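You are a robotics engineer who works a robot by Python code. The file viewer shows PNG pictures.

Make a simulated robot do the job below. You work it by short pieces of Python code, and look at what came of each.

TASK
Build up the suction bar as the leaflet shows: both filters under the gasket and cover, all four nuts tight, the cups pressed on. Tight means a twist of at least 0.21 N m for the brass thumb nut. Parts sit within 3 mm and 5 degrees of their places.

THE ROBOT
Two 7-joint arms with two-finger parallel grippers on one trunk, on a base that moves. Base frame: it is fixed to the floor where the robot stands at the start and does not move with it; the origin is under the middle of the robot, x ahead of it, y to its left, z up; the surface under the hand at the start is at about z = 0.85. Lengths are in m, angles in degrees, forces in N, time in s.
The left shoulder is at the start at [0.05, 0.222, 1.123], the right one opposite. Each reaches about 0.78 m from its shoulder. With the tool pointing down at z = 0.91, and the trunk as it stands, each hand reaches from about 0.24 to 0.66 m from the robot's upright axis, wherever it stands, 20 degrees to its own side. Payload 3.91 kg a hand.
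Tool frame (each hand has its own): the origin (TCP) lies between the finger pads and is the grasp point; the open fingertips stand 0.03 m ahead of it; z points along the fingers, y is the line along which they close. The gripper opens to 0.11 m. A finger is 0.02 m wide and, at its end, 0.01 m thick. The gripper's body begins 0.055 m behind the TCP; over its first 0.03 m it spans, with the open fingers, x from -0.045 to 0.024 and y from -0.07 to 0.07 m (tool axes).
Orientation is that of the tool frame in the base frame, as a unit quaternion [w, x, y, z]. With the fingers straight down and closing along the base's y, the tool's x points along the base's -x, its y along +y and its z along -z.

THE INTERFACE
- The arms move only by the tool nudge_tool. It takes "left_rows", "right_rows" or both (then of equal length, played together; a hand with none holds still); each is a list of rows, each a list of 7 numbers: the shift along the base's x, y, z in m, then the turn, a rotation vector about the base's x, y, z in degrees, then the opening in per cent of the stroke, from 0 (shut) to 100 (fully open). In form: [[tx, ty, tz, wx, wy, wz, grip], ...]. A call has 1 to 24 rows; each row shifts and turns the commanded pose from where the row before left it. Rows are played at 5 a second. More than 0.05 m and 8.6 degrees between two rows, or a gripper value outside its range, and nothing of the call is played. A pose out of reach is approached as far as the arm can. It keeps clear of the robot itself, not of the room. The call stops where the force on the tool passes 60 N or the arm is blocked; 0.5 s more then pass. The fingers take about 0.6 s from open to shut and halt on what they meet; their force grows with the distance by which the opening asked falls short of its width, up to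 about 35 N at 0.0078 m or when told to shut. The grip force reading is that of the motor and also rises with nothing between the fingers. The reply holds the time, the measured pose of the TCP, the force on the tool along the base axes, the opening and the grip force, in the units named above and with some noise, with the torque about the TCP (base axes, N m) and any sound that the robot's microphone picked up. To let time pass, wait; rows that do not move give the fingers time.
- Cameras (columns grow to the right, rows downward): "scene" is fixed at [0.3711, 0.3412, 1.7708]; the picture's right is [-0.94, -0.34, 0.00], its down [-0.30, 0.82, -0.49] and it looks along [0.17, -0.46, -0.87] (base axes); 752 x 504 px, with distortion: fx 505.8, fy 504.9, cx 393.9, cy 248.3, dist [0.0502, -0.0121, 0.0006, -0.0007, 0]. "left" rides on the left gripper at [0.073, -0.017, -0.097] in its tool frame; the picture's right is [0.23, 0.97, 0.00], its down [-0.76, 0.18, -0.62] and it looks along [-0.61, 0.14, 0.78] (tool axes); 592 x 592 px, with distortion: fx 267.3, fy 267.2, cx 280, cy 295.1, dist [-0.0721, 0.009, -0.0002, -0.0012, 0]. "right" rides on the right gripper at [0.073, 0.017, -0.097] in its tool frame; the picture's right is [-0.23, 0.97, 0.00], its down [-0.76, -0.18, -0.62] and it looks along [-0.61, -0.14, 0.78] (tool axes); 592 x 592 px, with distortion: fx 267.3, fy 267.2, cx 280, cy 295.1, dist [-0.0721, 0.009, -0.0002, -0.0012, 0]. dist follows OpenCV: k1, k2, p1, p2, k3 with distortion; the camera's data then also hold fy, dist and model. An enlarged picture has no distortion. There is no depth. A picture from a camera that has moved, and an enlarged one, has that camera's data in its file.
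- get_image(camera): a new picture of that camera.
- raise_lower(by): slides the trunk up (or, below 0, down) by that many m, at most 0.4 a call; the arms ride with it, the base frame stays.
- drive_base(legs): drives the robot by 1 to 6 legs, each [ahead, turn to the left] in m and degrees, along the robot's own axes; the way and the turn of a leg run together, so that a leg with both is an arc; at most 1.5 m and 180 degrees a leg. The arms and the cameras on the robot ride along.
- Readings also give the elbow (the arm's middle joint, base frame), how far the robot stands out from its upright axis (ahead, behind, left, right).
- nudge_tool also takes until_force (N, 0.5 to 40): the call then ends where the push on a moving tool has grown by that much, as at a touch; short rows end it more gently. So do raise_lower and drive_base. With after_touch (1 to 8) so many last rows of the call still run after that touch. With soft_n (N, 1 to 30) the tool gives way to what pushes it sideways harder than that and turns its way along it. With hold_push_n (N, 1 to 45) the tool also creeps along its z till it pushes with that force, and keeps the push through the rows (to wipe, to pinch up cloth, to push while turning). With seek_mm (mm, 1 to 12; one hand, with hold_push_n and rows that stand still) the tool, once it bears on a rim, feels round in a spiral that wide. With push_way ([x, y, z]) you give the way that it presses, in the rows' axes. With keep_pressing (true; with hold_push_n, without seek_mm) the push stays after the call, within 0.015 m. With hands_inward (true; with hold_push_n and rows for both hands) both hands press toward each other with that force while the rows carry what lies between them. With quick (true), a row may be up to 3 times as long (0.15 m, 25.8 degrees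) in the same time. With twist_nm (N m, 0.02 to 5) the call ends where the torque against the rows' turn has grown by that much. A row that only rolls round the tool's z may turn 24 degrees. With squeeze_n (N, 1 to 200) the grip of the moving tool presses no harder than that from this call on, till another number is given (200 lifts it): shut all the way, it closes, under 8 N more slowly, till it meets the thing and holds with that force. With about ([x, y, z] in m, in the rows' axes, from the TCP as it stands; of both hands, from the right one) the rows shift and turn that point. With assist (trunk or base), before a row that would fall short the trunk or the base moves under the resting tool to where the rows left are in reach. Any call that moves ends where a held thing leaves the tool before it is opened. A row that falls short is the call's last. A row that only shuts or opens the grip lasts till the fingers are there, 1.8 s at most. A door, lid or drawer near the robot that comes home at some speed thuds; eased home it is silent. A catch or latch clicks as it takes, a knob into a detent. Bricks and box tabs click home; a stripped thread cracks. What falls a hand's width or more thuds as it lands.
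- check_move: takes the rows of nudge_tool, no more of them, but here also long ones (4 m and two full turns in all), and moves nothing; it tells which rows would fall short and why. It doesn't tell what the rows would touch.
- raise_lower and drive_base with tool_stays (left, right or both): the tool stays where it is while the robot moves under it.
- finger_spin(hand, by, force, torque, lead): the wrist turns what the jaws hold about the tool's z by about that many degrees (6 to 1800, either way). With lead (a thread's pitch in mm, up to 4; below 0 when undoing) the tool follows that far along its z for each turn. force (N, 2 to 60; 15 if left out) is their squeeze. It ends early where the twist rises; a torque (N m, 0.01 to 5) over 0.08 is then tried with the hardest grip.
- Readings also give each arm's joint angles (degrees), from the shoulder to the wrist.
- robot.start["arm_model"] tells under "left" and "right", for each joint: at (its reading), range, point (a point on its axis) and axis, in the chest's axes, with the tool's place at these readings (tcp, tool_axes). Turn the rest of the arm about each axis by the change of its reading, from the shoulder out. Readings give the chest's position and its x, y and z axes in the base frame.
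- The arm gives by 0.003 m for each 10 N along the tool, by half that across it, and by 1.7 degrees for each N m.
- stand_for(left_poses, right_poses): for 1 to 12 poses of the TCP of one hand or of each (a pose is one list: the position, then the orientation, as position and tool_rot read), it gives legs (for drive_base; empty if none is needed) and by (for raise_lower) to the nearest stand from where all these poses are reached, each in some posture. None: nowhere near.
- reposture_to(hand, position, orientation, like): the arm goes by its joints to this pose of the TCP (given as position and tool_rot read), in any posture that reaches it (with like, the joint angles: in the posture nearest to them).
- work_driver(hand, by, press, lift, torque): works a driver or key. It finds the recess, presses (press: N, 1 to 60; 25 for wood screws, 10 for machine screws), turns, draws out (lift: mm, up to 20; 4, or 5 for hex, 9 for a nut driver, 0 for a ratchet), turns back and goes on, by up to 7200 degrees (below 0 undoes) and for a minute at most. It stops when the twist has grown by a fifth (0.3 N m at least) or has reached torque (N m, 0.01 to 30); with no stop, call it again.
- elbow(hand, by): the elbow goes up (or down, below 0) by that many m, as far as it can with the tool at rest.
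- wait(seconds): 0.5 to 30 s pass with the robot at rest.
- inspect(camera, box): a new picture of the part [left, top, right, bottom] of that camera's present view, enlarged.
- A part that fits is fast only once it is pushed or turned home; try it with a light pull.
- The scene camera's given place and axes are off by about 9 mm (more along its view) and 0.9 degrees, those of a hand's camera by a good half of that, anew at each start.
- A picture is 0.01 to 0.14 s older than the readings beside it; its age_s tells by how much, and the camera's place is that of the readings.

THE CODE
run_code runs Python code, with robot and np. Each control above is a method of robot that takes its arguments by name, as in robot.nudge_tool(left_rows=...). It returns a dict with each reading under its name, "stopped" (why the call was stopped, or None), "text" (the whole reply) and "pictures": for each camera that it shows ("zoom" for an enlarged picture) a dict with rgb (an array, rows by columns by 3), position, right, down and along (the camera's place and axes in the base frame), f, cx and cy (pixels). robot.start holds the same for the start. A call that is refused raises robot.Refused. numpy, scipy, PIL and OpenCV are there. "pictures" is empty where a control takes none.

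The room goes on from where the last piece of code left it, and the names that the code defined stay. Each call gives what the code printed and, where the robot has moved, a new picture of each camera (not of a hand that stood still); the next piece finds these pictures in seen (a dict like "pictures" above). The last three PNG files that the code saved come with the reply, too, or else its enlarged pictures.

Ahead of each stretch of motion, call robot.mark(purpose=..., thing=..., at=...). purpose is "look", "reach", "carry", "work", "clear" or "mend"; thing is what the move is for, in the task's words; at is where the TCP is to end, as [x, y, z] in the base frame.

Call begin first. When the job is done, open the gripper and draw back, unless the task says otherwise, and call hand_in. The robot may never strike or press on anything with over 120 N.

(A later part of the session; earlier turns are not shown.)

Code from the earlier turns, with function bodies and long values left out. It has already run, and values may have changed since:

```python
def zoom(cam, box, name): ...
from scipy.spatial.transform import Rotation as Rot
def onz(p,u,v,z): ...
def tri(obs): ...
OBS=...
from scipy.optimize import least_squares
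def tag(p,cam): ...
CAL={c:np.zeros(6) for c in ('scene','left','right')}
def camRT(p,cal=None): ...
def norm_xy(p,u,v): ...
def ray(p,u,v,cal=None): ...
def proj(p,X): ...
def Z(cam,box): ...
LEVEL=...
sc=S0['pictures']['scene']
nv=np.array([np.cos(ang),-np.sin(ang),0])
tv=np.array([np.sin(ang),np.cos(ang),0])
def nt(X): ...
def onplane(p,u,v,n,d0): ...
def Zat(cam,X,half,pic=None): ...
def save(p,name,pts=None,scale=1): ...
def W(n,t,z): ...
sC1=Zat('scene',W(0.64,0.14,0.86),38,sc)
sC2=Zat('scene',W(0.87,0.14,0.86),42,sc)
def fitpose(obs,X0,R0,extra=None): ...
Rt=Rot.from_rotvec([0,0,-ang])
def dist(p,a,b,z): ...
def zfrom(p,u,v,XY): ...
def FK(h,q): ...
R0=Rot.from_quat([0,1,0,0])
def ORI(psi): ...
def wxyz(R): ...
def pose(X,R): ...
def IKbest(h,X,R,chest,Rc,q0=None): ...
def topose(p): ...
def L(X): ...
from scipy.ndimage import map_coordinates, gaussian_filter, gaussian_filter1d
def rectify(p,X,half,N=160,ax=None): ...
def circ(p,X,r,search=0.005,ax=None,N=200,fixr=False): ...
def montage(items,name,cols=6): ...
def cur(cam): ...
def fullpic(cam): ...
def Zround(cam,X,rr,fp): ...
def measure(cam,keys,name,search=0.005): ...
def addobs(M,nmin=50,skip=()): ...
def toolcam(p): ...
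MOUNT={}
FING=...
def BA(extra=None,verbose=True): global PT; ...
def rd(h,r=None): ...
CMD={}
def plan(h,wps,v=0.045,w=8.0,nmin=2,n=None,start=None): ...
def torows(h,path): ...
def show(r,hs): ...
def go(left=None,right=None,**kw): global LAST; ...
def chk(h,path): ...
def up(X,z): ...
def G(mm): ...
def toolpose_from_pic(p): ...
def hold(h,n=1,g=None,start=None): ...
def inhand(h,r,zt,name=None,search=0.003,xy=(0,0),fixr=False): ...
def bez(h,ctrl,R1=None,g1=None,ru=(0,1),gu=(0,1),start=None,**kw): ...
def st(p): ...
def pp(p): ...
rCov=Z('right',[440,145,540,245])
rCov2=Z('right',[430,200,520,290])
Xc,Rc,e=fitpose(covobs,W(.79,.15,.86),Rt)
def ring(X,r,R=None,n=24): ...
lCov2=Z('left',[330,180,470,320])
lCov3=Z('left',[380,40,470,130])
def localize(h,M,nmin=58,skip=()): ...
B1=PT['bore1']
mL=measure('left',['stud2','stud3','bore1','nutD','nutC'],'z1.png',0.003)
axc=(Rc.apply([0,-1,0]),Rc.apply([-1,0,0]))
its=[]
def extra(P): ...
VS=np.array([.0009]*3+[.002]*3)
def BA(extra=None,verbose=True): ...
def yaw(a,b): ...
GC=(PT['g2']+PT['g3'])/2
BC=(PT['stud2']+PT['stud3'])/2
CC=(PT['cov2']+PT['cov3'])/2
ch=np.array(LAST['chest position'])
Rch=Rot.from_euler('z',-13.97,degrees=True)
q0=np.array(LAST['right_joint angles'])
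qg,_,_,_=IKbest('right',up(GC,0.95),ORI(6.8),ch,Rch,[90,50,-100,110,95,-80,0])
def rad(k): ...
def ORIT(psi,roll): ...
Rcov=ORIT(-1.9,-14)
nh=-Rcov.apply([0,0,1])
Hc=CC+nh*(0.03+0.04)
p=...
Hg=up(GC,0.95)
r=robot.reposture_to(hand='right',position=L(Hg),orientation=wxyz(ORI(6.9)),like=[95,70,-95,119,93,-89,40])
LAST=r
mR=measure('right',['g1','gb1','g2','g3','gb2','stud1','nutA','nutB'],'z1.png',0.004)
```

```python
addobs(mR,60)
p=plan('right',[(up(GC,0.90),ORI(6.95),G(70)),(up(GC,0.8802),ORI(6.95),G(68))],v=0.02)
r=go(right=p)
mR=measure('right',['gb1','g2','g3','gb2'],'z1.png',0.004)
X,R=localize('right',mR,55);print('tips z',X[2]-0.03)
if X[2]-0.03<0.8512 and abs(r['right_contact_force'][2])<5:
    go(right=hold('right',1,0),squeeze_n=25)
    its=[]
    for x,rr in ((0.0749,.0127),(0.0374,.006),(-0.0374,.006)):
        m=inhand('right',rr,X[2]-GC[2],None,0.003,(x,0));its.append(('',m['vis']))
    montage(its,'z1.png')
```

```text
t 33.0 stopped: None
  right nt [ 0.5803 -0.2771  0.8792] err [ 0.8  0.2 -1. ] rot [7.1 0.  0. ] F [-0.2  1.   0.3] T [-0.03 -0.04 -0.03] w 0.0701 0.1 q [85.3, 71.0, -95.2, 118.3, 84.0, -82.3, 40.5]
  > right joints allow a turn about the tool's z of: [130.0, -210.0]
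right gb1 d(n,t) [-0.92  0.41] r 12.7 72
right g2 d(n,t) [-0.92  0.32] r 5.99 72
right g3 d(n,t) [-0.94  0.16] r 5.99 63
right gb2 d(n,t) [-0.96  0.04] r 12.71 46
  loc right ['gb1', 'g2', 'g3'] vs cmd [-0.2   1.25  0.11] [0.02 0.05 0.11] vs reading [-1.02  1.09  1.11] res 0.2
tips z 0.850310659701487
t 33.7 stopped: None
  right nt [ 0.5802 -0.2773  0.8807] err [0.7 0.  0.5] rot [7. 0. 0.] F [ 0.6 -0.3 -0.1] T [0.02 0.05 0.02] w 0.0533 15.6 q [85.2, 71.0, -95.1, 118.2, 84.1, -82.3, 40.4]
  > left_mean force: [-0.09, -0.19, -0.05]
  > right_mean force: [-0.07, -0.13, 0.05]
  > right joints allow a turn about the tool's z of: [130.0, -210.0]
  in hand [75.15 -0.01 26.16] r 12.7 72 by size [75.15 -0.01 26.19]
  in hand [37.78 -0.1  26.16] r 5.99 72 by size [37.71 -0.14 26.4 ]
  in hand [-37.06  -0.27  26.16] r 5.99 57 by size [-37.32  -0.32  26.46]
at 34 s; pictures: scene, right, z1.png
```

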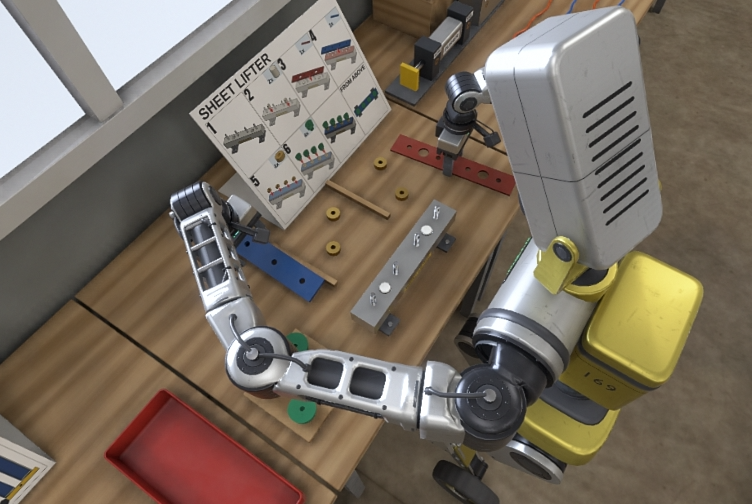

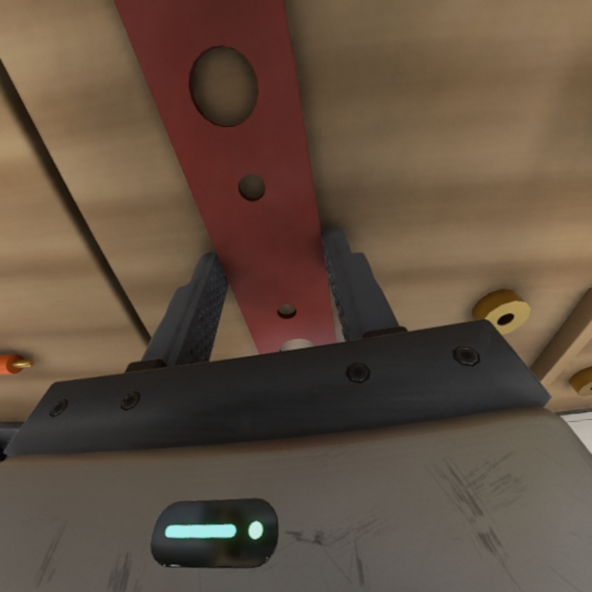

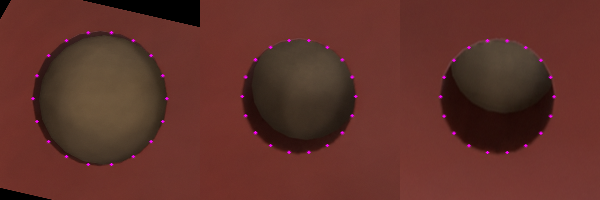

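```python
def plateclear(path,zb):
    xs,ys=np.meshgrid(np.linspace(-.15,.15,31),np.linspace(-.027,.027,5));M=np.c_[xs.ravel(),ys.ravel(),np.full(xs.size,zb)];o=[]
    for X,R,g in path:
        P=X+R.apply(M);n_,t_=P@nv,P@tv;m=(abs(n_-.5155)<.045)&(t_>-.14)&(t_<.19)
        lf=(t_<.085)
        o.append((round(P[:,2].min(),3),round(P[m,2].min(),3) if m.any() else None,round((0.79+0.567*(P[lf,2]-.85)-n_[lf]).min(),3) if lf.any() else None))
    print([tuple(float(b) if b is not None else None for b in a) for a in o])
Hb=up(BC,0.999)+0.00035*tv
p=bez('right',[up(GC,0.99),W(.57,-.2,1.05),W(.52,.0,1.06),Hb],ORI(90.3),ru=(0.08,0.88),v=0.036,w=7.5);pp(p);plateclear(p,.0312);chk('right',p)
robot.mark(purpose='carry',thing='gasket',at=L(up(BC,0.952)))
r=go(right=p)
its=[];HH=[]
for x,rr in ((0.0749,.0127),(0.0374,.006),(-0.0374,.006)):
    m=inhand('right',rr,0.0262,None,0.003,(x,0));its.append(('',m['vis']));HH.append(m)
montage(its,'z1.png')
mR=measure('right',['stud2','nutA','nutB','nutC','nutD'],'z2.png',0.003)
```

```text
[ 0.579 -0.277  0.891] [7. 0. 0.] 0
    [ 0.579 -0.274  0.916] [8. 0. 0.] 0
    [ 0.578 -0.265  0.943] [15.  0.  0.] 0
    [ 0.575 -0.251  0.966] [22.  0.  0.] 0
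    [ 0.572 -0.232  0.986] [29.  0.  0.] 0
    [ 0.567 -0.21   1.002] [36.  0.  0.] 0
    [ 0.562 -0.186  1.014] [43.  0.  0.] 0
    [ 0.557 -0.16   1.024] [51.  0.  0.] 0
    [ 0.551 -0.134  1.03 ] [58.  0.  0.] 0
    [ 0.546 -0.108  1.034] [65.  0.  0.] 0
    [ 0.54  -0.081  1.036] [72.  0.  0.] 0
    [ 0.533 -0.054  1.035] [79.  0.  0.] 0
    [ 0.527 -0.027  1.031] [86.  0.  0.] 0
    [0.521 0.002 1.021] [90.  0.  0.] 0
    [0.516 0.021 1.007] [90.  0.  0.] 0
    [0.516 0.026 0.999] [90.  0.  0.] 0
[(0.86, None, 0.064), (0.885, None, 0.079), (0.912, None, 0.096), (0.935, None, 0.114), (0.955, None, 0.134), (0.971, None, 0.154), (0.983, None, 0.176), (0.992, 0.992, 0.198), (0.999, 0.999, 0.22), (1.003, 1.003, 0.243), (1.005, 1.005, 0.266), (1.004, 1.004, 0.29), (1.0, 1.0, 0.313), (0.99, 0.99, 0.321), (0.976, 0.976, 0.317), (0.968, 0.968, 0.314)]
every row is in reach
t 37.3 stopped: None
  right nt [0.5162 0.0264 1.0001] err [0.7 0.4 1.1] rot [90.4 -0.4  0. ] F [-0.4  0.6 -0.7] T [ 0.01  0.02 -0.02] w 0.0534 20.3 q [98.4, 15.3, -84.4, 114.9, 100.7, -93.9, 9.7]
  > right joints allow a turn about the tool's z of: [200.0, -180.0]
  in hand [75.16 -0.12 26.2 ] r 12.7 59 by size [75.16 -0.11 26.16]
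  in hand [37.75 -0.19 26.2 ] r 5.98 67 by size [37.66 -0.24 26.53]
  in hand [-37.09  -0.35  26.2 ] r 6.0 65 by size [-37.13  -0.36  26.24]
right stud2 d(n,t) [-0.44  1.31] r 3.05 53
right nutC d(n,t) [-1.05  0.81] r 5.23 72
right nutD d(n,t) [-0.75  0.79] r 5.25 72
at 37 s; pictures: scene, right, z1.png, z2.png
```

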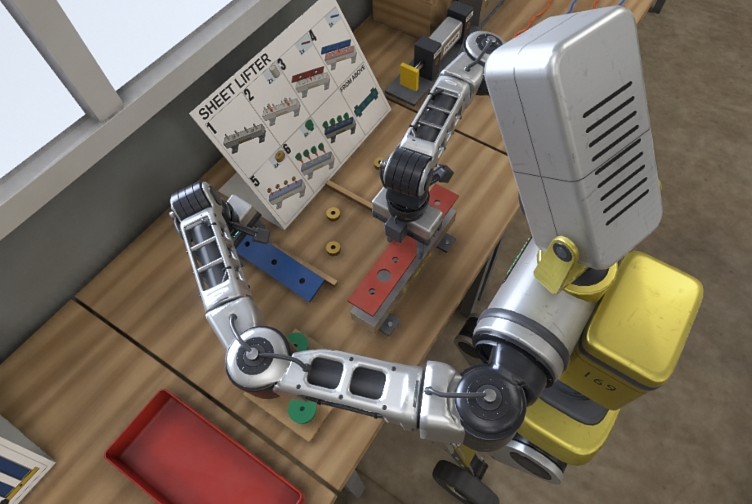

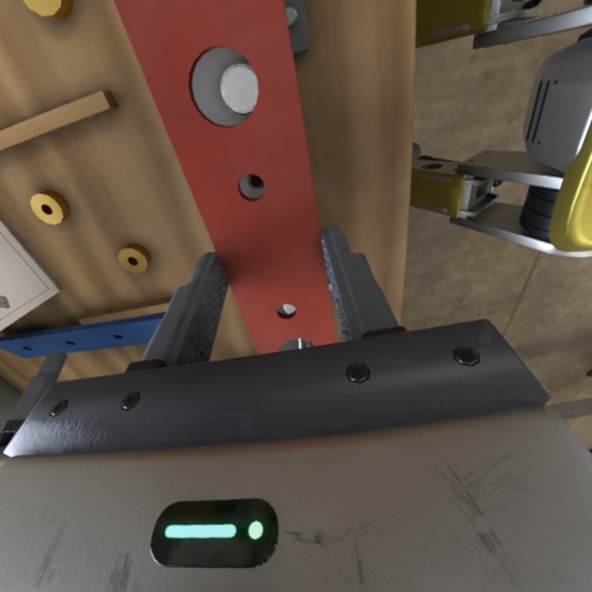

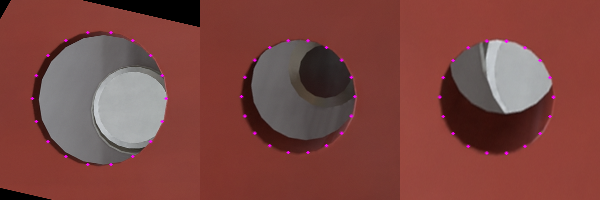

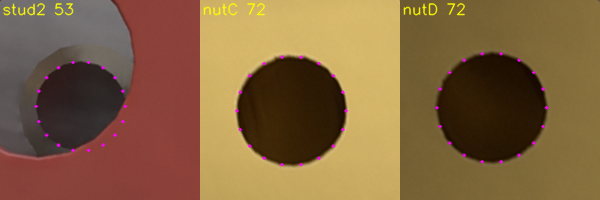

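```python
X,R=localize('right',mR,50)
def holes_tool(HH):
    a,b=HH[-2]['X'],HH[-1]['X'];return [a+(a-b),a,b,b+(b-a)]
HT=holes_tool(HH);its=[]
for i,h in enumerate(HT):
    Y=X+R.apply(h);S=PT['stud%d'%(i+1)];print(i+1,(nt(Y-S)*1000).round(2))
    if i!=1:
        p=Zround('scene',Y,0.012,sc);m=circ(p,Y,.006,0.003);its.append(('%d'%m['n'],m['vis']));print('   scene',(nt(m['X']-S)*1000).round(2))
montage(its,'z1.png')
```

```text
loc right ['stud2', 'nutC', 'nutD'] vs cmd [ 0.74 -0.08  0.69] [-0.32 -0.07  0.09] vs reading [ 0.02 -0.53 -0.41] res 0.4
1 [ 1.15 -0.2  12.97]
   scene [ 1.13  0.08 12.97]
2 [ 1.09 -0.19 12.52]
3 [ 0.99 -0.21 12.14]
   scene [ 0.96  0.01 12.14]
4 [ 0.93 -0.25 11.74]
   scene [ 0.96 -0.08 11.74]
at 37 s; pictures: z1.png
```

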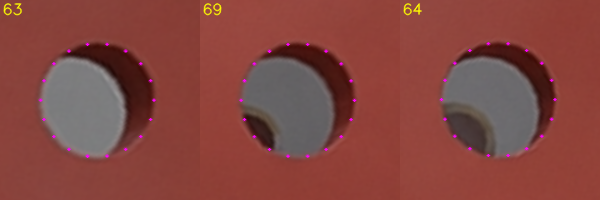

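```python
T=Hb+W(-0.0007,0.0001,0)
p=plan('right',[(up(T,0.995),ORI(90.3),0),(up(T,0.951),ORI(90.3),0)],v=0.005)
r=go(right=p,until_force=7)
def platestate(h,zt,keys,nmin=50,big=True):
    its=[];HH=[]
    for x,rr in ((0.0374,.006),(-0.0374,.006)):
        m=inhand(h,rr,zt,None,0.003,(x,0));its.append(('',m['vis']));HH.append(m)
    montage(its,'z1.png')
    M=measure(h,keys,'z2.png',0.003);X,R=localize(h,M,nmin)
    for i,hh in enumerate(holes_tool(HH)): print('  hole',i+1,(nt(X+R.apply(hh)-PT['stud%d'%(i+1)])*1000).round(2))
    return X,R
X,R=platestate('right',0.0262,['stud2','stud3','nutC','nutD'])
```

```text
t 39.9 stopped: None
  right nt [0.5146 0.0261 0.9523] err [-0.3  0.   1.3] rot [90.3 -0.2 -0. ] F [ 0.7 -0.6  1.3] T [0.18 0.11 0.03] w 0.0534 20.7 q [94.4, 15.6, -90.0, 116.5, 94.4, -89.2, 10.4]
  > right joints allow a turn about the tool's z of: [160.0, -180.0]
  in hand [37.71 -0.16 26.2 ] r 6.08 49 by size [38.11  0.1  24.65]
  in hand [-37.28  -0.4   26.2 ] r 5.99 32 by size [-37.44  -0.43  26.39]
right stud2 d(n,t) [-1.66  1.12] r 3.03 70
right stud3 d(n,t) [-0.59 -2.88] r 3.05 30
right nutD d(n,t) [-2.9   0.61] r 5.23 70
  loc right ['stud2', 'nutD'] vs cmd [ 0.62 -0.31  0.28] [-0.1   0.03  0.07] vs reading [ 0.62 -0.31  0.28] res 0.2
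  hole 1 [ -0.13  -0.3  -34.58]
  hole 2 [ -0.08  -0.14 -34.74]
  hole 3 [ -0.07  -0.01 -34.82]
  hole 4 [ -0.03   0.09 -34.94]
at 40 s; pictures: scene, right, z1.png, z2.png
```

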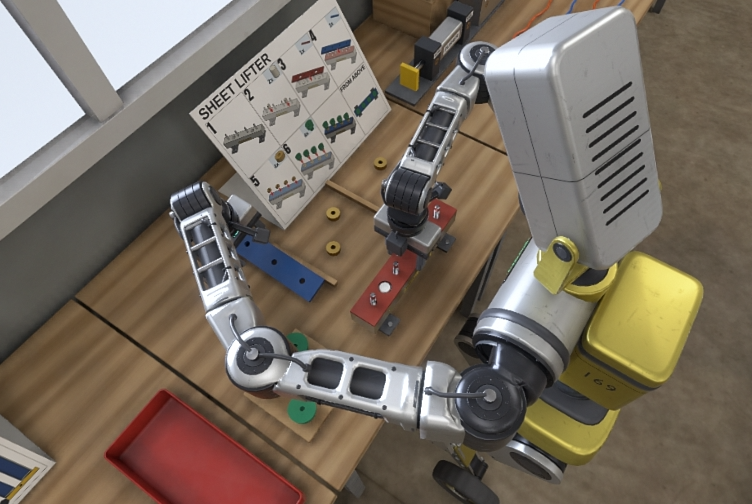

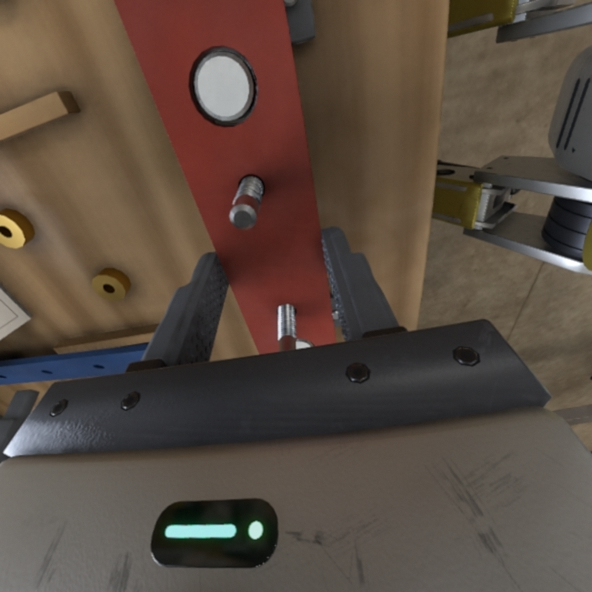

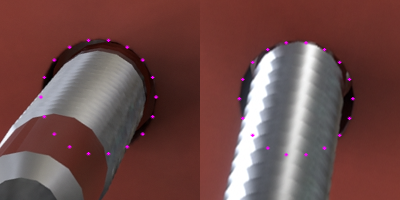

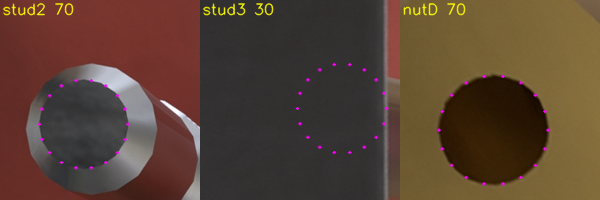

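```python
def flats(p,X):
    N=240;half=0.02;im=rectify(p,X,half,N,(nv,tv)).astype(float);px=2*half/(N-1);c=(N-1)/2
    th=np.radians(np.arange(0,360,1.5));rr=np.linspace(0.0135,0.016,60);out=[]
    g=[gaussian_filter(im[...,k],1.0) for k in range(3)]
    for t in th:
        v=np.array([map_coordinates(a,[c+rr/px*np.sin(t),c+rr/px*np.cos(t)],order=3) for a in g[:2]]);out.append(rr[np.linalg.norm(np.gradient(v,axis=1),axis=0).argmax()])
    out=np.array(out);A=np.c_[np.ones_like(th),np.cos(th),np.sin(th),np.cos(12*th),np.sin(12*th)]
    k=least_squares(lambda k:(A@k-out)*1e4,[.0147,0,0,0,0],loss='cauchy').x
    return (np.degrees(np.arctan2(k[4],k[3]))/12+15)%30,k[0]*1000,np.hypot(k[3],k[4])*1000
FL={}
for k in ('nutA','nutB','nutC','nutD'):
    a=[flats(p,onz(p,u,v,PT[k][2])) for p,u,v in OBS[k][:4]];print(k,np.round(a,2).tolist())
    FL[k]=np.degrees(np.angle(sum(b[2]*np.exp(1j*np.radians(b[0]*12)) for b in a)))/12
def psi_for(k,near): return FL[k]+30*np.round((near-FL[k])/30)
print(FL)
robot.mark(purpose='clear',thing='gasket',at=L(CMD['right']['X']))
go(right=hold('right',1,G(66)))
NB=PT['nutB'];psB=psi_for('nutB',75)
p=bez('right',[up(BC,1.04),W(.55,.0,1.06),up(NB,1.04),up(NB,0.925)],ORI(psB),G(44),ru=(0.25,0.95),gu=(0.3,0.9),v=0.042);pp(p)
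robot.mark(purpose='reach',thing='nut',at=L(up(NB,0.925)))
go(right=p)
mL=measure('left',['nutC','nutD'],'z1.png',0.004)
fp=fullpic('left');its=[]
for k in ('cov1','cov2','cov3'):
    m=circ(Zround('left',PT[k],0.012,fp),PT[k],.006,0.004,ax=axc);mL[k]=m;its.append((k,m['vis']));print(k,m['r'],m['n'])
montage(its,'z1.png')
X,R=localize('left',mL,50)
lS=Z('left',[200,150,350,300]);save(lS,'z2.png')
save(Zround('scene',up(BC,.93),0.16,sc),'z3.png')
```

```text
nutA [[16.53, 14.66, 0.19], [16.79, 14.75, 0.19], [16.88, 14.69, 0.19], [16.77, 14.68, 0.19]]
nutB [[25.09, 14.69, 0.2], [25.23, 14.72, 0.17], [25.99, 14.67, 0.2], [25.17, 14.7, 0.2]]
nutC [[3.14, 14.7, 0.17], [3.15, 14.73, 0.2], [3.22, 14.69, 0.2]]
nutD [[17.95, 14.7, 0.2], [16.55, 14.75, 0.19], [17.68, 14.73, 0.2], [17.93, 14.69, 0.2]]
{'nutA': np.float64(-13.257476397570521), 'nutB': np.float64(-4.627483782213946), 'nutC': np.float64(3.172666826726955), 'nutD': np.float64(-12.452615024912213)}
t 40.5 stopped: None
  right nt [0.5154 0.0268 0.9501] err [ 0.9  0.6 -2.2] rot [90.3 -0.2  0.1] F [ 1.2 -0.5 -0.1] T [ 0.01  0.01 -0.04] w 0.0662 0.1 q [94.2, 15.6, -90.2, 116.5, 94.1, -89.1, 10.3]
  > left_mean force: [-0.07, 0.06, 0.04]
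  > right_mean force: [-0.53, -0.19, 1.73]
  > right joints allow a turn about the tool's z of: [160.0, -180.0]
    [0.515 0.026 0.965] [90.  0.  0.] 66
    [0.52  0.022 0.994] [90.  0.  0.] 66
    [0.539 0.004 1.022] [90.  0.  0.] 66
    [ 0.565 -0.022  1.033] [90.  0.  0.] 66
    [ 0.593 -0.05   1.035] [89.  0.  0.] 62
    [ 0.619 -0.077  1.031] [89.  0.  0.] 59
    [ 0.646 -0.105  1.022] [88.  0.  0.] 55
    [ 0.671 -0.131  1.009] [87.  0.  0.] 51
    [ 0.694 -0.156  0.99 ] [86.  0.  0.] 48
    [ 0.712 -0.175  0.962] [86.  0.  0.] 44
    [ 0.719 -0.182  0.936] [85.  0.  0.] 44
    [ 0.719 -0.183  0.925] [85.  0.  0.] 44
t 43.4 stopped: None
  right nt [ 0.7198 -0.1821  0.922 ] err [ 0.5  0.8 -3. ] rot [85.2 -0.   0.2] F [-0.5  0.6  0.3] T [ 0.01 -0.04  0.04] w 0.0445 0.0 q [88.5, 38.9, -89.7, 83.7, 89.0, -89.4, -40.6]
  > right joints allow a turn about the tool's z of: [210.0, -130.0]
left nutC d(n,t) [-0.16 -0.23] r 5.29 72
cov1 0.006080772464288877 57
cov2 0.006068280080578821 53
cov3 0.006032041467239665 48
  loc left ['nutC', 'cov1', 'cov2'] vs cmd [-1.47  0.04 -0.19] [-0.01 -0.13 -0.04] vs reading [-0.98 -0.67  0.05] res 0.6
at 43 s; pictures: scene, right, z1.png, z2.png, z3.png
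```

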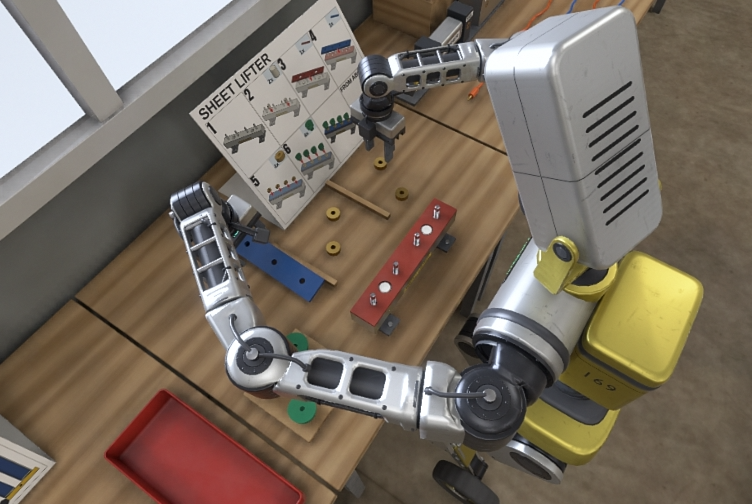

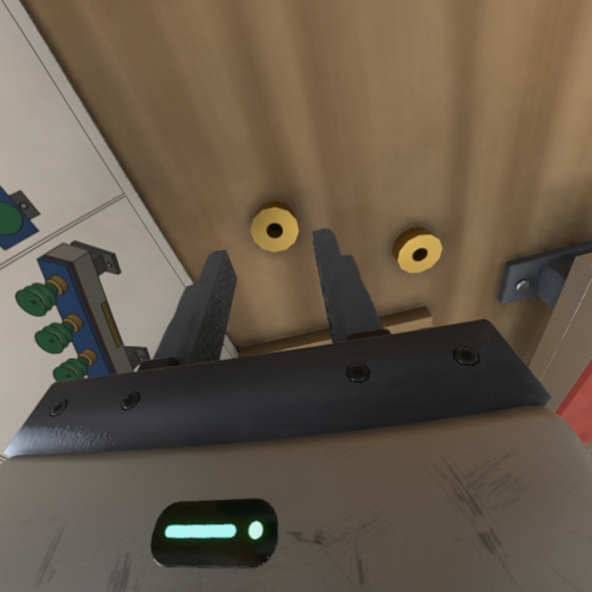

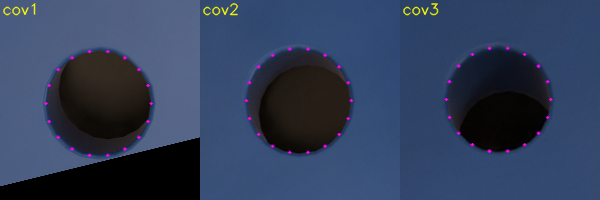

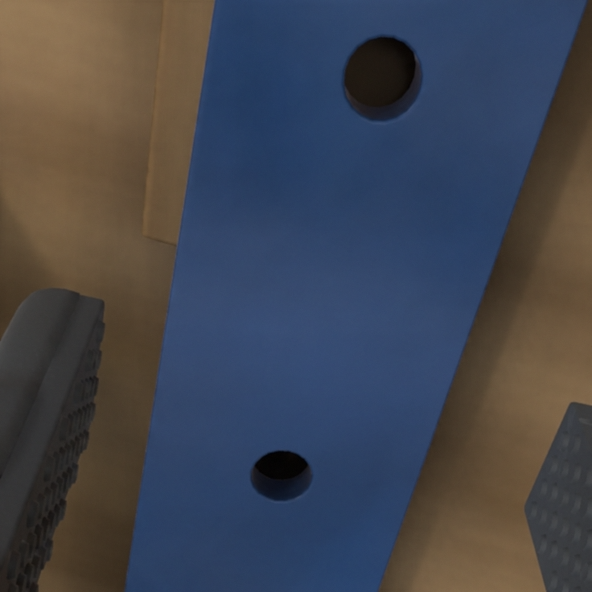

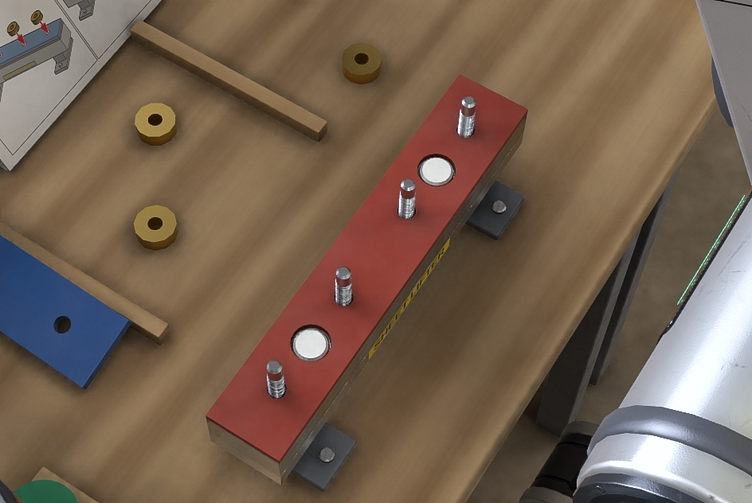

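```python
def go(left=None,right=None,**kw):
    global LAST
    P={h:p for h,p in (('left',left),('right',right)) if p}
    n=max(len(p) for p in P.values())
    P={h:p+[p[-1]]*(n-len(p)) for h,p in P.items()};C0={h:dict(CMD[h]) for h in P}
    r=robot.nudge_tool(**{h+'_rows':torows(h,p) for h,p in P.items()},**kw);LAST=r
    for h,p in P.items():
        CMD[h]=dict(X=p[-1][0].copy(),R=p[-1][1],g=p[-1][2])
        if r['stopped']:
            X,R=rd(h,r);Q=[C0[h]['X']]+[a[0] for a in p]
            D=np.vstack([np.linspace(Q[i],Q[i+1],60) for i in range(len(p))]);CMD[h]['X']=D[np.linalg.norm(D-X,axis=1).argmin()]
            if np.degrees((R*CMD[h]['R'].inv()).magnitude())>0.8: CMD[h]['R']=R
    show(r,P)
    return r
CMD['right']['X']=CMD['right']['X']+W(0.0004,0.0003,-0.002)
print('strip end',nt(tri([(lS,145,236),(lCov2,121,360),(rCov2,231,336)])[0]))
Tc=CC+nh*(0.03-0.0056)+W(0.0005,0,0)
robot.mark(purpose='reach',thing='cover',at=L(Tc))
p=plan('left',[(Tc+nh*0.02,Rcov,G(62)),(Tc,Rcov,G(62))],v=0.005)
r=go(left=p,until_force=4)
def covin(zt):
    its=[];HH=[]
    for x in (0.0374,-0.0374):
        m=inhand('left',.006,zt,None,0.004,(x,0));its.append(('',m['vis']));HH.append(m)
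    montage(its,'z1.png');print('pitch',np.linalg.norm(HH[0]['X']-HH[1]['X'])*1000);return HH
HH=covin(0.0244)
save(Z('left',[190,195,390,330]),'z2.png')
```

```text
strip end [0.79   0.1183 0.8622]
t 46.7 stopped: stopped in row 12 (left hand): the force on the tool changed by as much as was asked; the commanded pose now lies on the row's line, as far along as the tool got
  left nt [0.7927 0.1587 0.8883] err [ 0.8 -0.3  0. ] rot [ -2.  -13.8   0.4] F [-0.9  0.7  0.7] T [ 0.02 -0.03  0.05] w 0.0629 0.2 q [81.9, 22.8, -83.8, 55.4, 94.2, -81.3, 29.4]
  > left joints allow a turn about the tool's z of: [200.0, -140.0]
  > stopped in row 12 (left hand): the force on the tool changed by as much as was asked; the commanded pose now lies on the row's line, as far along as the tool got
  in hand [37.75 -0.03 24.4 ] r 5.93 54 by size [37.33  0.19 25.88]
  in hand [-36.25   0.2   24.4 ] r 5.93 39 by size [-37.49   0.42  25.81]
pitch 74.00151246658159
at 47 s; pictures: scene, left, z1.png, z2.png
```

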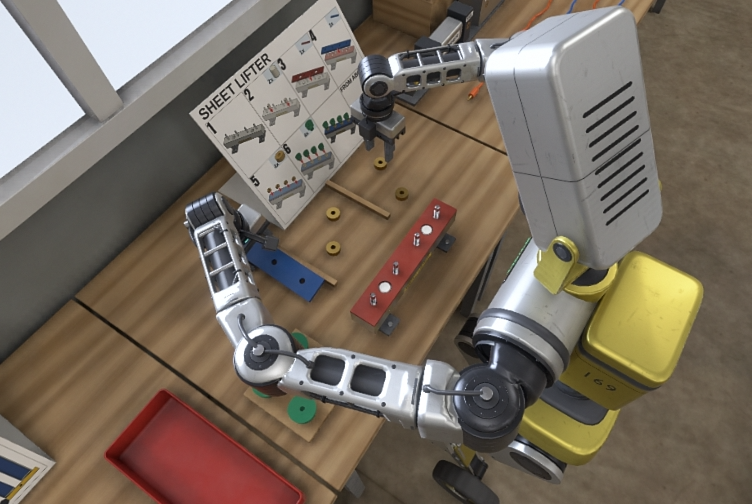

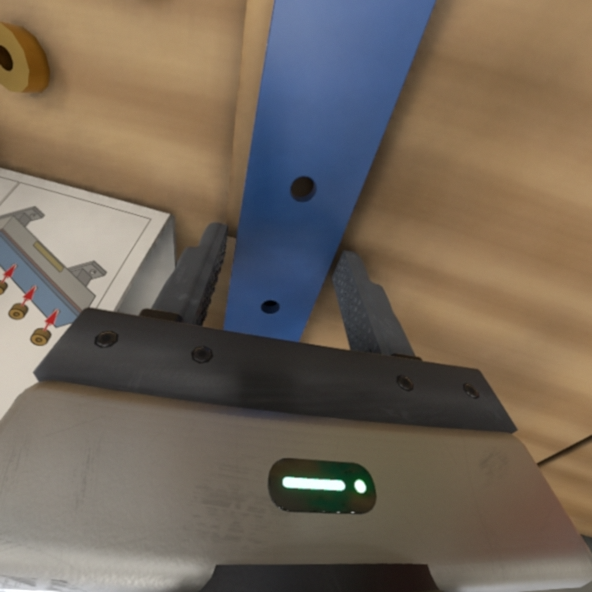

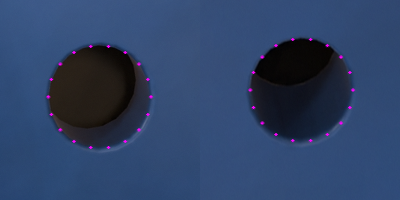

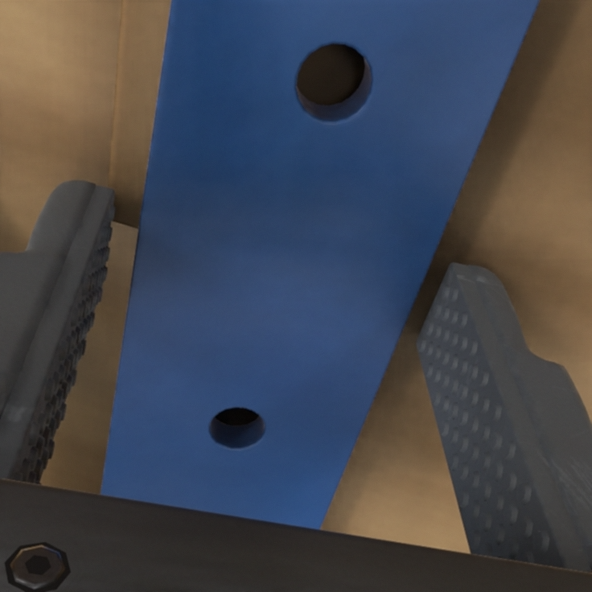

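```python
X0=CMD['left']['X']
p=[(X0,Rcov,G(56.5)),(X0-nh*0.0006,Rcov,G(56.5)),(X0-nh*0.0011,Rcov,G(56.5)),(X0-nh*0.0011,Rcov,0),(X0-nh*0.0011,Rcov,0)]
r=go(left=p,squeeze_n=200)
HH=covin(0.025)
save(Z('left',[190,195,390,330]),'z2.png')
```

```text
t 48.7 stopped: None
  left nt [0.7926 0.1602 0.8886] err [0.7 1.5 1.4] rot [ -2.1 -13.8   0.7] F [0.9 0.5 2.3] T [0.02 0.09 0.03] w 0.0536 34.6 q [81.9, 22.6, -83.8, 55.0, 94.2, -81.4, 29.2]
  > left_mean force: [-0.02, -0.02, 2.4]
  > right_mean force: [-0.22, 0.03, 0.07]
  > left joints allow a turn about the tool's z of: [200.0, -140.0]
  in hand [37.29  0.01 25.  ] r 6.0 55 by size [37.32 -0.   24.92]
  in hand [-37.53   0.23  25.  ] r 5.93 43 by size [-38.87   0.47  26.53]
pitch 74.82460261135165
at 49 s; pictures: scene, left, z1.png, z2.png
```

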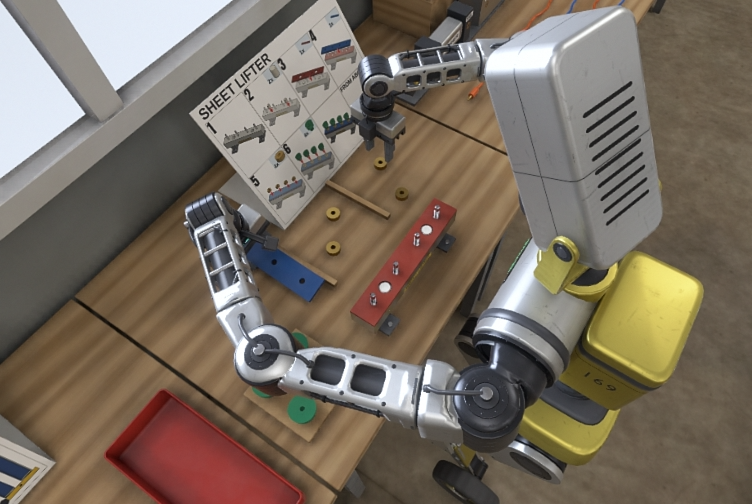

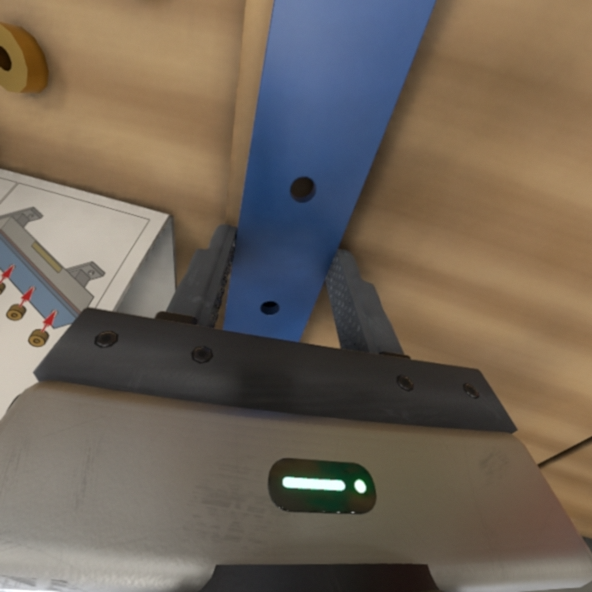

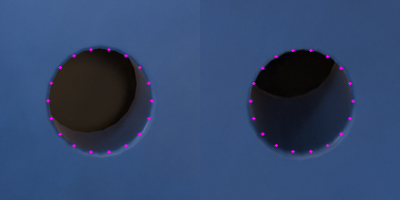

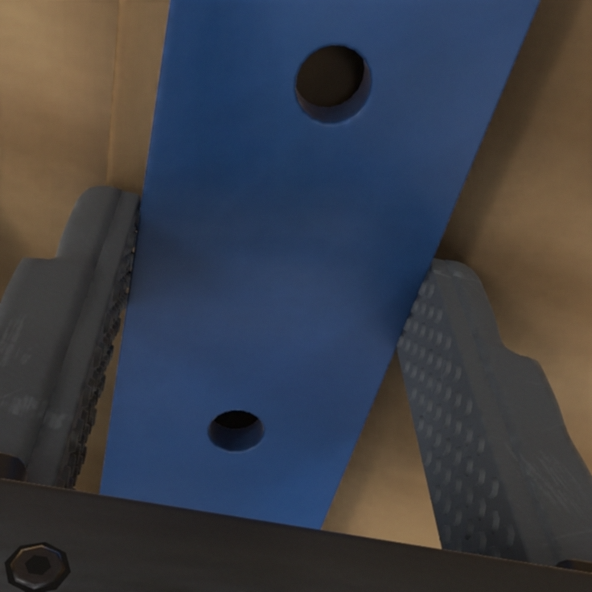

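```python
Hb=up(BC,1.001)+0.0001*tv
robot.mark(purpose='carry',thing='cover',at=L(up(BC,0.959)))
p1=plan('left',[(CMD['left']['X']+W(-0.002,0.003,0.028),ORIT(-1.9,-12),0)],v=0.015)
p2=bez('left',[W(.78,.175,1.01),W(.66,.17,1.05),W(.52,.04,1.07),Hb],ORI(-89.7),ru=(0.1,0.9),v=0.036,w=7.5,start=st(p1));pp(p2);plateclear(p2,.033);chk('left',p1+p2)
r=go(left=p1)
H2=covin(0.025)
ok=all(np.linalg.norm(a['X']-b['X'])<0.0012 for a,b in zip(HH,H2)) and not r['stopped']
print(ok)
save(Z('left',[190,195,390,330]),'z2.png')
```

```text
[0.788 0.163 0.926] [ -2. -12.   0.] 0
    [0.779 0.166 0.952] [ -2. -12.   0.] 0
    [0.763 0.166 0.974] [-10. -11.   1.] 0
    [0.744 0.163 0.992] [-17. -10.   2.] 0
    [0.723 0.157 1.006] [-25.  -9.   2.] 0
    [0.701 0.15  1.017] [-32.  -8.   2.] 0
    [0.678 0.141 1.026] [-39.  -7.   3.] 0
    [0.656 0.13  1.033] [-46.  -6.   3.] 0
    [0.633 0.118 1.038] [-54.  -5.   3.] 0
    [0.611 0.105 1.041] [-61.  -4.   2.] 0
    [0.59  0.091 1.043] [-68.  -3.   2.] 0
    [0.569 0.075 1.042] [-76.  -2.   1.] 0
    [0.549 0.06  1.037] [-83.  -1.   1.] 0
    [0.529 0.042 1.028] [-90.  -0.   0.] 0
    [0.517 0.029 1.01 ] [-90.   0.   0.] 0
    [0.516 0.026 1.001] [-90.   0.   0.] 0
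[(0.888, None, None), (0.914, None, None), (0.935, None, None), (0.951, None, None), (0.964, None, 0.011), (0.975, None, 0.034), (0.984, None, 0.062), (0.991, 0.998, 0.1), (0.997, 1.003, 0.137), (1.001, 1.006, 0.175), (1.004, 1.007, 0.213), (1.004, 1.006, 0.25), (1.002, 1.003, 0.284), (0.995, 0.995, 0.315), (0.977, 0.977, 0.317), (0.968, 0.968, 0.314)]
every row is in reach
t 49.9 stopped: None
  left nt [0.7909 0.1629 0.9163] err [0.9 1.2 1.1] rot [ -2.  -11.8   0.4] F [ 0.4 -0.1 -3.3] T [ 0.01 -0.02 -0.03] w 0.0536 35.0 q [84.7, 23.2, -83.3, 57.0, 93.6, -84.9, 31.4]
  > left joints allow a turn about the tool's z of: [200.0, -140.0]
  in hand [37.34  0.03 25.  ] r 5.99 58 by size [37.26  0.07 25.28]
  in hand [-37.51   0.24  25.  ] r 5.95 44 by size [-38.41   0.4   26.02]
pitch 74.85148195104657
True
at 50 s; pictures: scene, left, z1.png, z2.png
```

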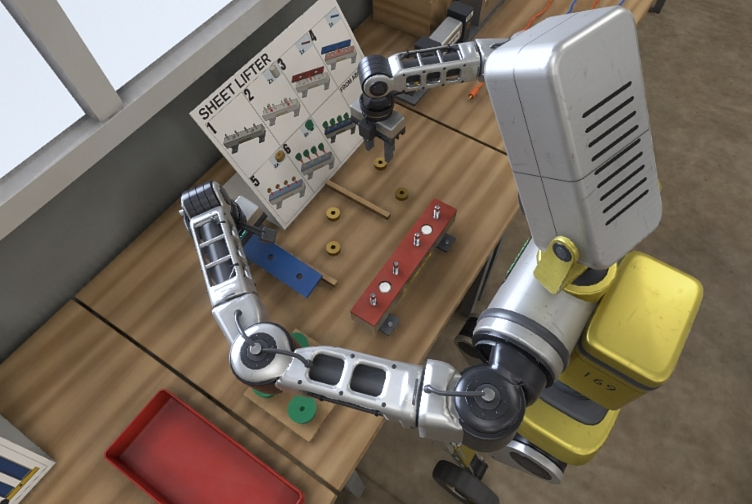

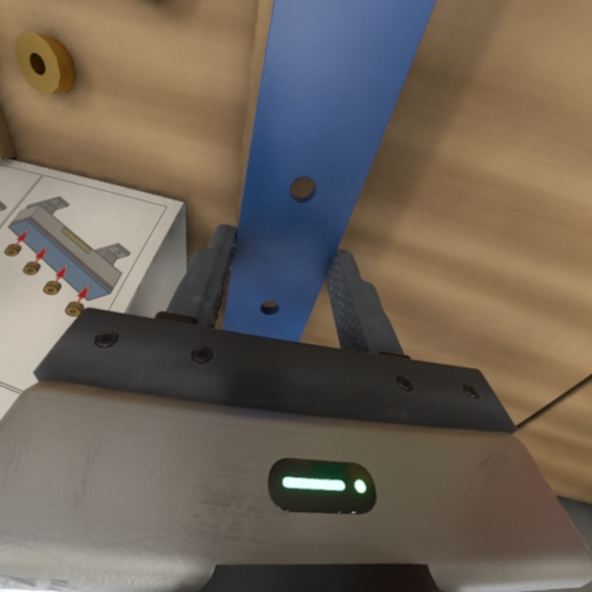

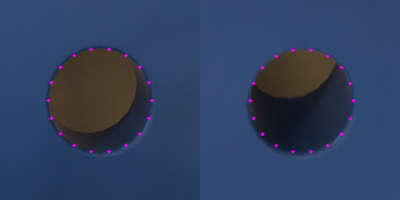

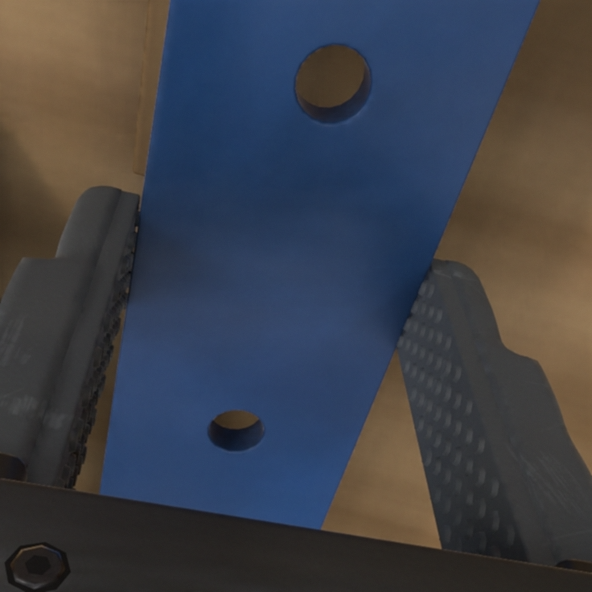

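```python
CMD['left']['X']=CMD['left']['X']+W(0,0.0004,0.0005)
Rpl=ORIT(-89.9,0.8)
p2=bez('left',[W(.77,.19,1.01),W(.65,.19,1.05),W(.52,.04,1.07),Hb],Rpl,ru=(0.22,0.92),v=0.036,w=7.5);pp(p2);plateclear(p2,.033)
r=go(left=p2)
def platestate(h,zt,keys,nmin=50,sc_=True):
    its=[];HH=[]
    for x,rr in ((0.0374,.006),(-0.0374,.006)):
        m=inhand(h,rr,zt,None,0.002,(x,0),True);its.append(('',m['vis']));HH.append(m)
    M=measure(h,keys,'z2.png',0.003);X,R=localize(h,M,nmin)
    for i,hh in enumerate(holes_tool(HH)):
        k='stud%d'%(i+1 if h=='right' else 4-i);Y=X+R.apply(hh);S=PT[k];s=''
        if sc_:
            m=circ(Zround('scene',Y,0.012,sc),Y,.006,0.003);its.append((k+' %d'%m['n'],m['vis']));s=('scene',(nt(m['X']-S)*1000).round(2),m['n'])
        print('  hole',k,(nt(Y-S)*1000).round(2),s)
    montage(its,'z1.png')
    return X,R
X,R=platestate('left',0.025,['stud3','nutA','nutB','nutC','nutD'])
```

```text
[0.787 0.165 0.926] [ -2. -12.   0.] 0
    [0.776 0.171 0.951] [ -2. -12.   0.] 0
    [0.754 0.174 0.978] [ -2. -12.   0.] 0
    [0.732 0.172 0.996] [ -7. -11.   1.] 0
    [0.712 0.168 1.008] [-15. -10.   1.] 0
    [0.692 0.161 1.018] [-22.  -9.   2.] 0
    [0.672 0.153 1.026] [-30.  -8.   2.] 0
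    [0.652 0.143 1.032] [-37.  -7.   2.] 0
    [0.633 0.131 1.037] [-44.  -6.   2.] 0
    [0.614 0.119 1.04 ] [-52.  -5.   2.] 0
    [0.595 0.105 1.042] [-59.  -4.   2.] 0
    [0.577 0.091 1.042] [-66.  -3.   1.] 0
    [0.559 0.075 1.041] [-74.  -2.   1.] 0
    [0.543 0.059 1.036] [-81.  -1.   0.] 0
    [0.529 0.044 1.028] [-89.  -0.  -1.] 0
    [0.517 0.029 1.01 ] [-90.   0.  -1.] 0
    [0.516 0.026 1.001] [-90.   0.  -1.] 0
[(0.888, None, None), (0.913, None, None), (0.941, None, None), (0.957, None, None), (0.968, 0.977, None), (0.976, 0.985, 0.052), (0.984, 0.992, 0.073), (0.99, 0.998, 0.089), (0.995, 1.001, 0.122), (0.999, 1.004, 0.155), (1.002, 1.005, 0.189), (1.003, 1.005, 0.222), (1.003, 1.004, 0.255), (1.001, 1.001, 0.285), (0.994, 0.994, 0.313), (0.977, 0.977, 0.317), (0.968, 0.968, 0.314)]
t 53.7 stopped: None
  left nt [0.5157 0.025  1.0013] err [ 0.2 -0.8  0.3] rot [-89.9  -0.1  -0.8] F [-0.7  0.1 -3.7] T [ 0.01 -0.02  0.  ] w 0.0536 34.7 q [94.9, 16.0, -80.7, 116.3, 98.2, -97.5, 11.5]
  > left joints allow a turn about the tool's z of: [180.0, -160.0]
  in hand [37.32  0.12 25.  ] r 6.01 46 by size [37.36  0.1  24.86]
  in hand [-37.57   0.31  25.  ] r 6.01 41 by size [-37.46   0.29  24.87]
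left stud3 d(n,t) [0.51 0.3 ] r 3.06 46
left nutA d(n,t) [-0.29  1.04] r 5.15 51
left nutB d(n,t) [-2.13  0.64] r 5.22 35
left nutC d(n,t) [-0.47  0.4 ] r 5.22 72
left nutD d(n,t) [-0.12  0.13] r 5.23 72
  loc left ['nutA', 'nutC', 'nutD'] vs cmd [ 0.87 -0.44  0.23] [-0.01  0.01  0.09] vs reading [ 0.71  0.34 -0.07] res 0.2
  hole stud4 [ 1.17 -0.44 15.07] ('scene', array([ 1.32, -0.47, 15.07]), 63)
  hole stud3 [ 1.33 -0.45 15.09] ('scene', array([ 1.4 , -0.53, 15.09]), 64)
  hole stud2 [ 1.52 -0.49 15.07] ('scene', array([ 0.86,  0.69, 15.07]), 33)
  hole stud1 [ 1.68 -0.55 15.13] ('scene', array([ 1.61, -0.82, 15.13]), 64)
at 54 s; pictures: scene, left, z2.png, z1.png
```

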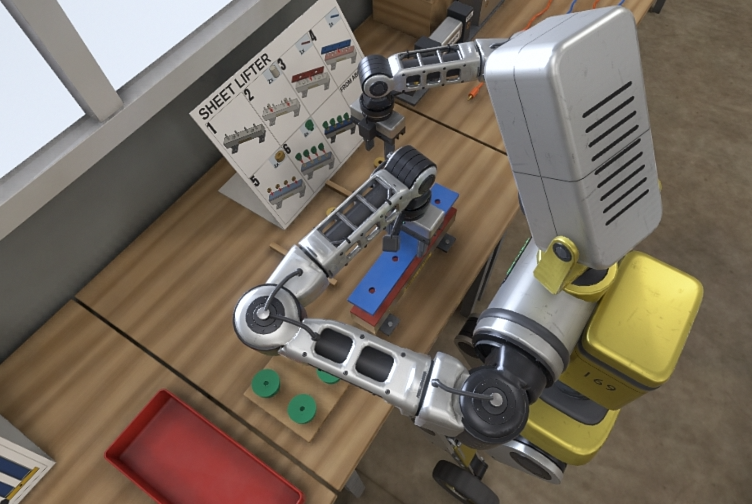

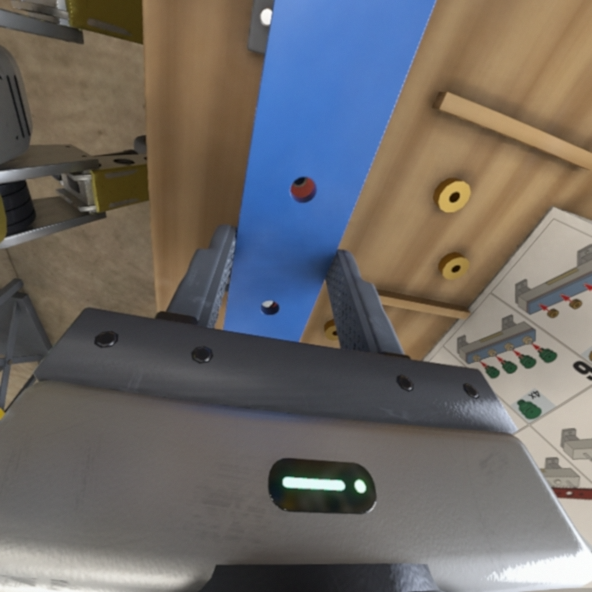

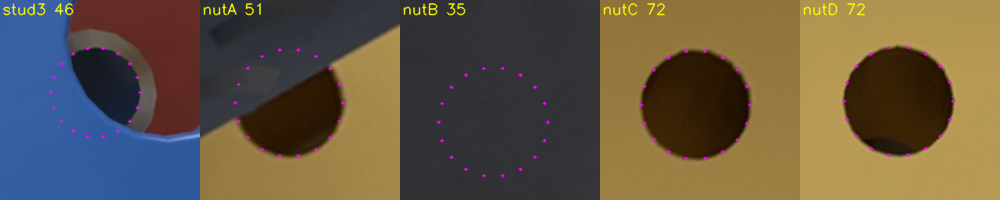

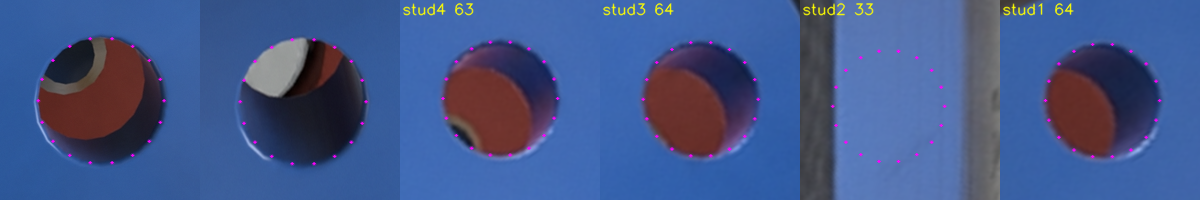

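```python
T=Hb+W(-0.0011,0.0004,0);Rpl=ORIT(-89.98,0.8)
p=plan('left',[(up(T,0.997),Rpl,0),(up(T,0.958),Rpl,0)],v=0.005)
r=go(left=p,until_force=7)
X,R=platestate('left',0.025,['stud3','nutC','nutD'],sc_=False)
```

```text
t 56.1 stopped: None
  left nt [0.5161 0.0263 0.9593] err [1.6 0.2 1.3] rot [-89.9   0.   -0.9] F [-1.6 -0.5 -0.1] T [ 0.11 -0.04  0.04] w 0.0536 34.3 q [90.6, 16.5, -85.2, 117.8, 91.9, -94.4, 11.8]
  > left joints allow a turn about the tool's z of: [180.0, -160.0]
  in hand [37.16  0.24 25.  ] r 6.0 23 by size [37.18  0.23 24.92]
  in hand [-37.52   0.33  25.  ] r 6.0 33 by size [-37.49   0.33  24.96]
left stud3 d(n,t) [0.12 0.05] r 3.08 72
left nutC d(n,t) [1.   0.36] r 5.27 72
left nutD d(n,t) [0.68 0.49] r 5.28 72
  loc left ['stud3', 'nutC', 'nutD'] vs cmd [ 1.66 -0.63  1.65] [ 0.08 -0.16  0.18] vs reading [ 0.01 -0.78  0.35] res 0.1
  hole stud4 [  1.13  -0.55 -26.31] 
  hole stud3 [  1.21  -0.36 -26.42] 
  hole stud2 [  1.31  -0.18 -26.57] 
  hole stud1 [  1.39  -0.03 -26.63]
at 56 s; pictures: scene, left, z2.png, z1.png
```

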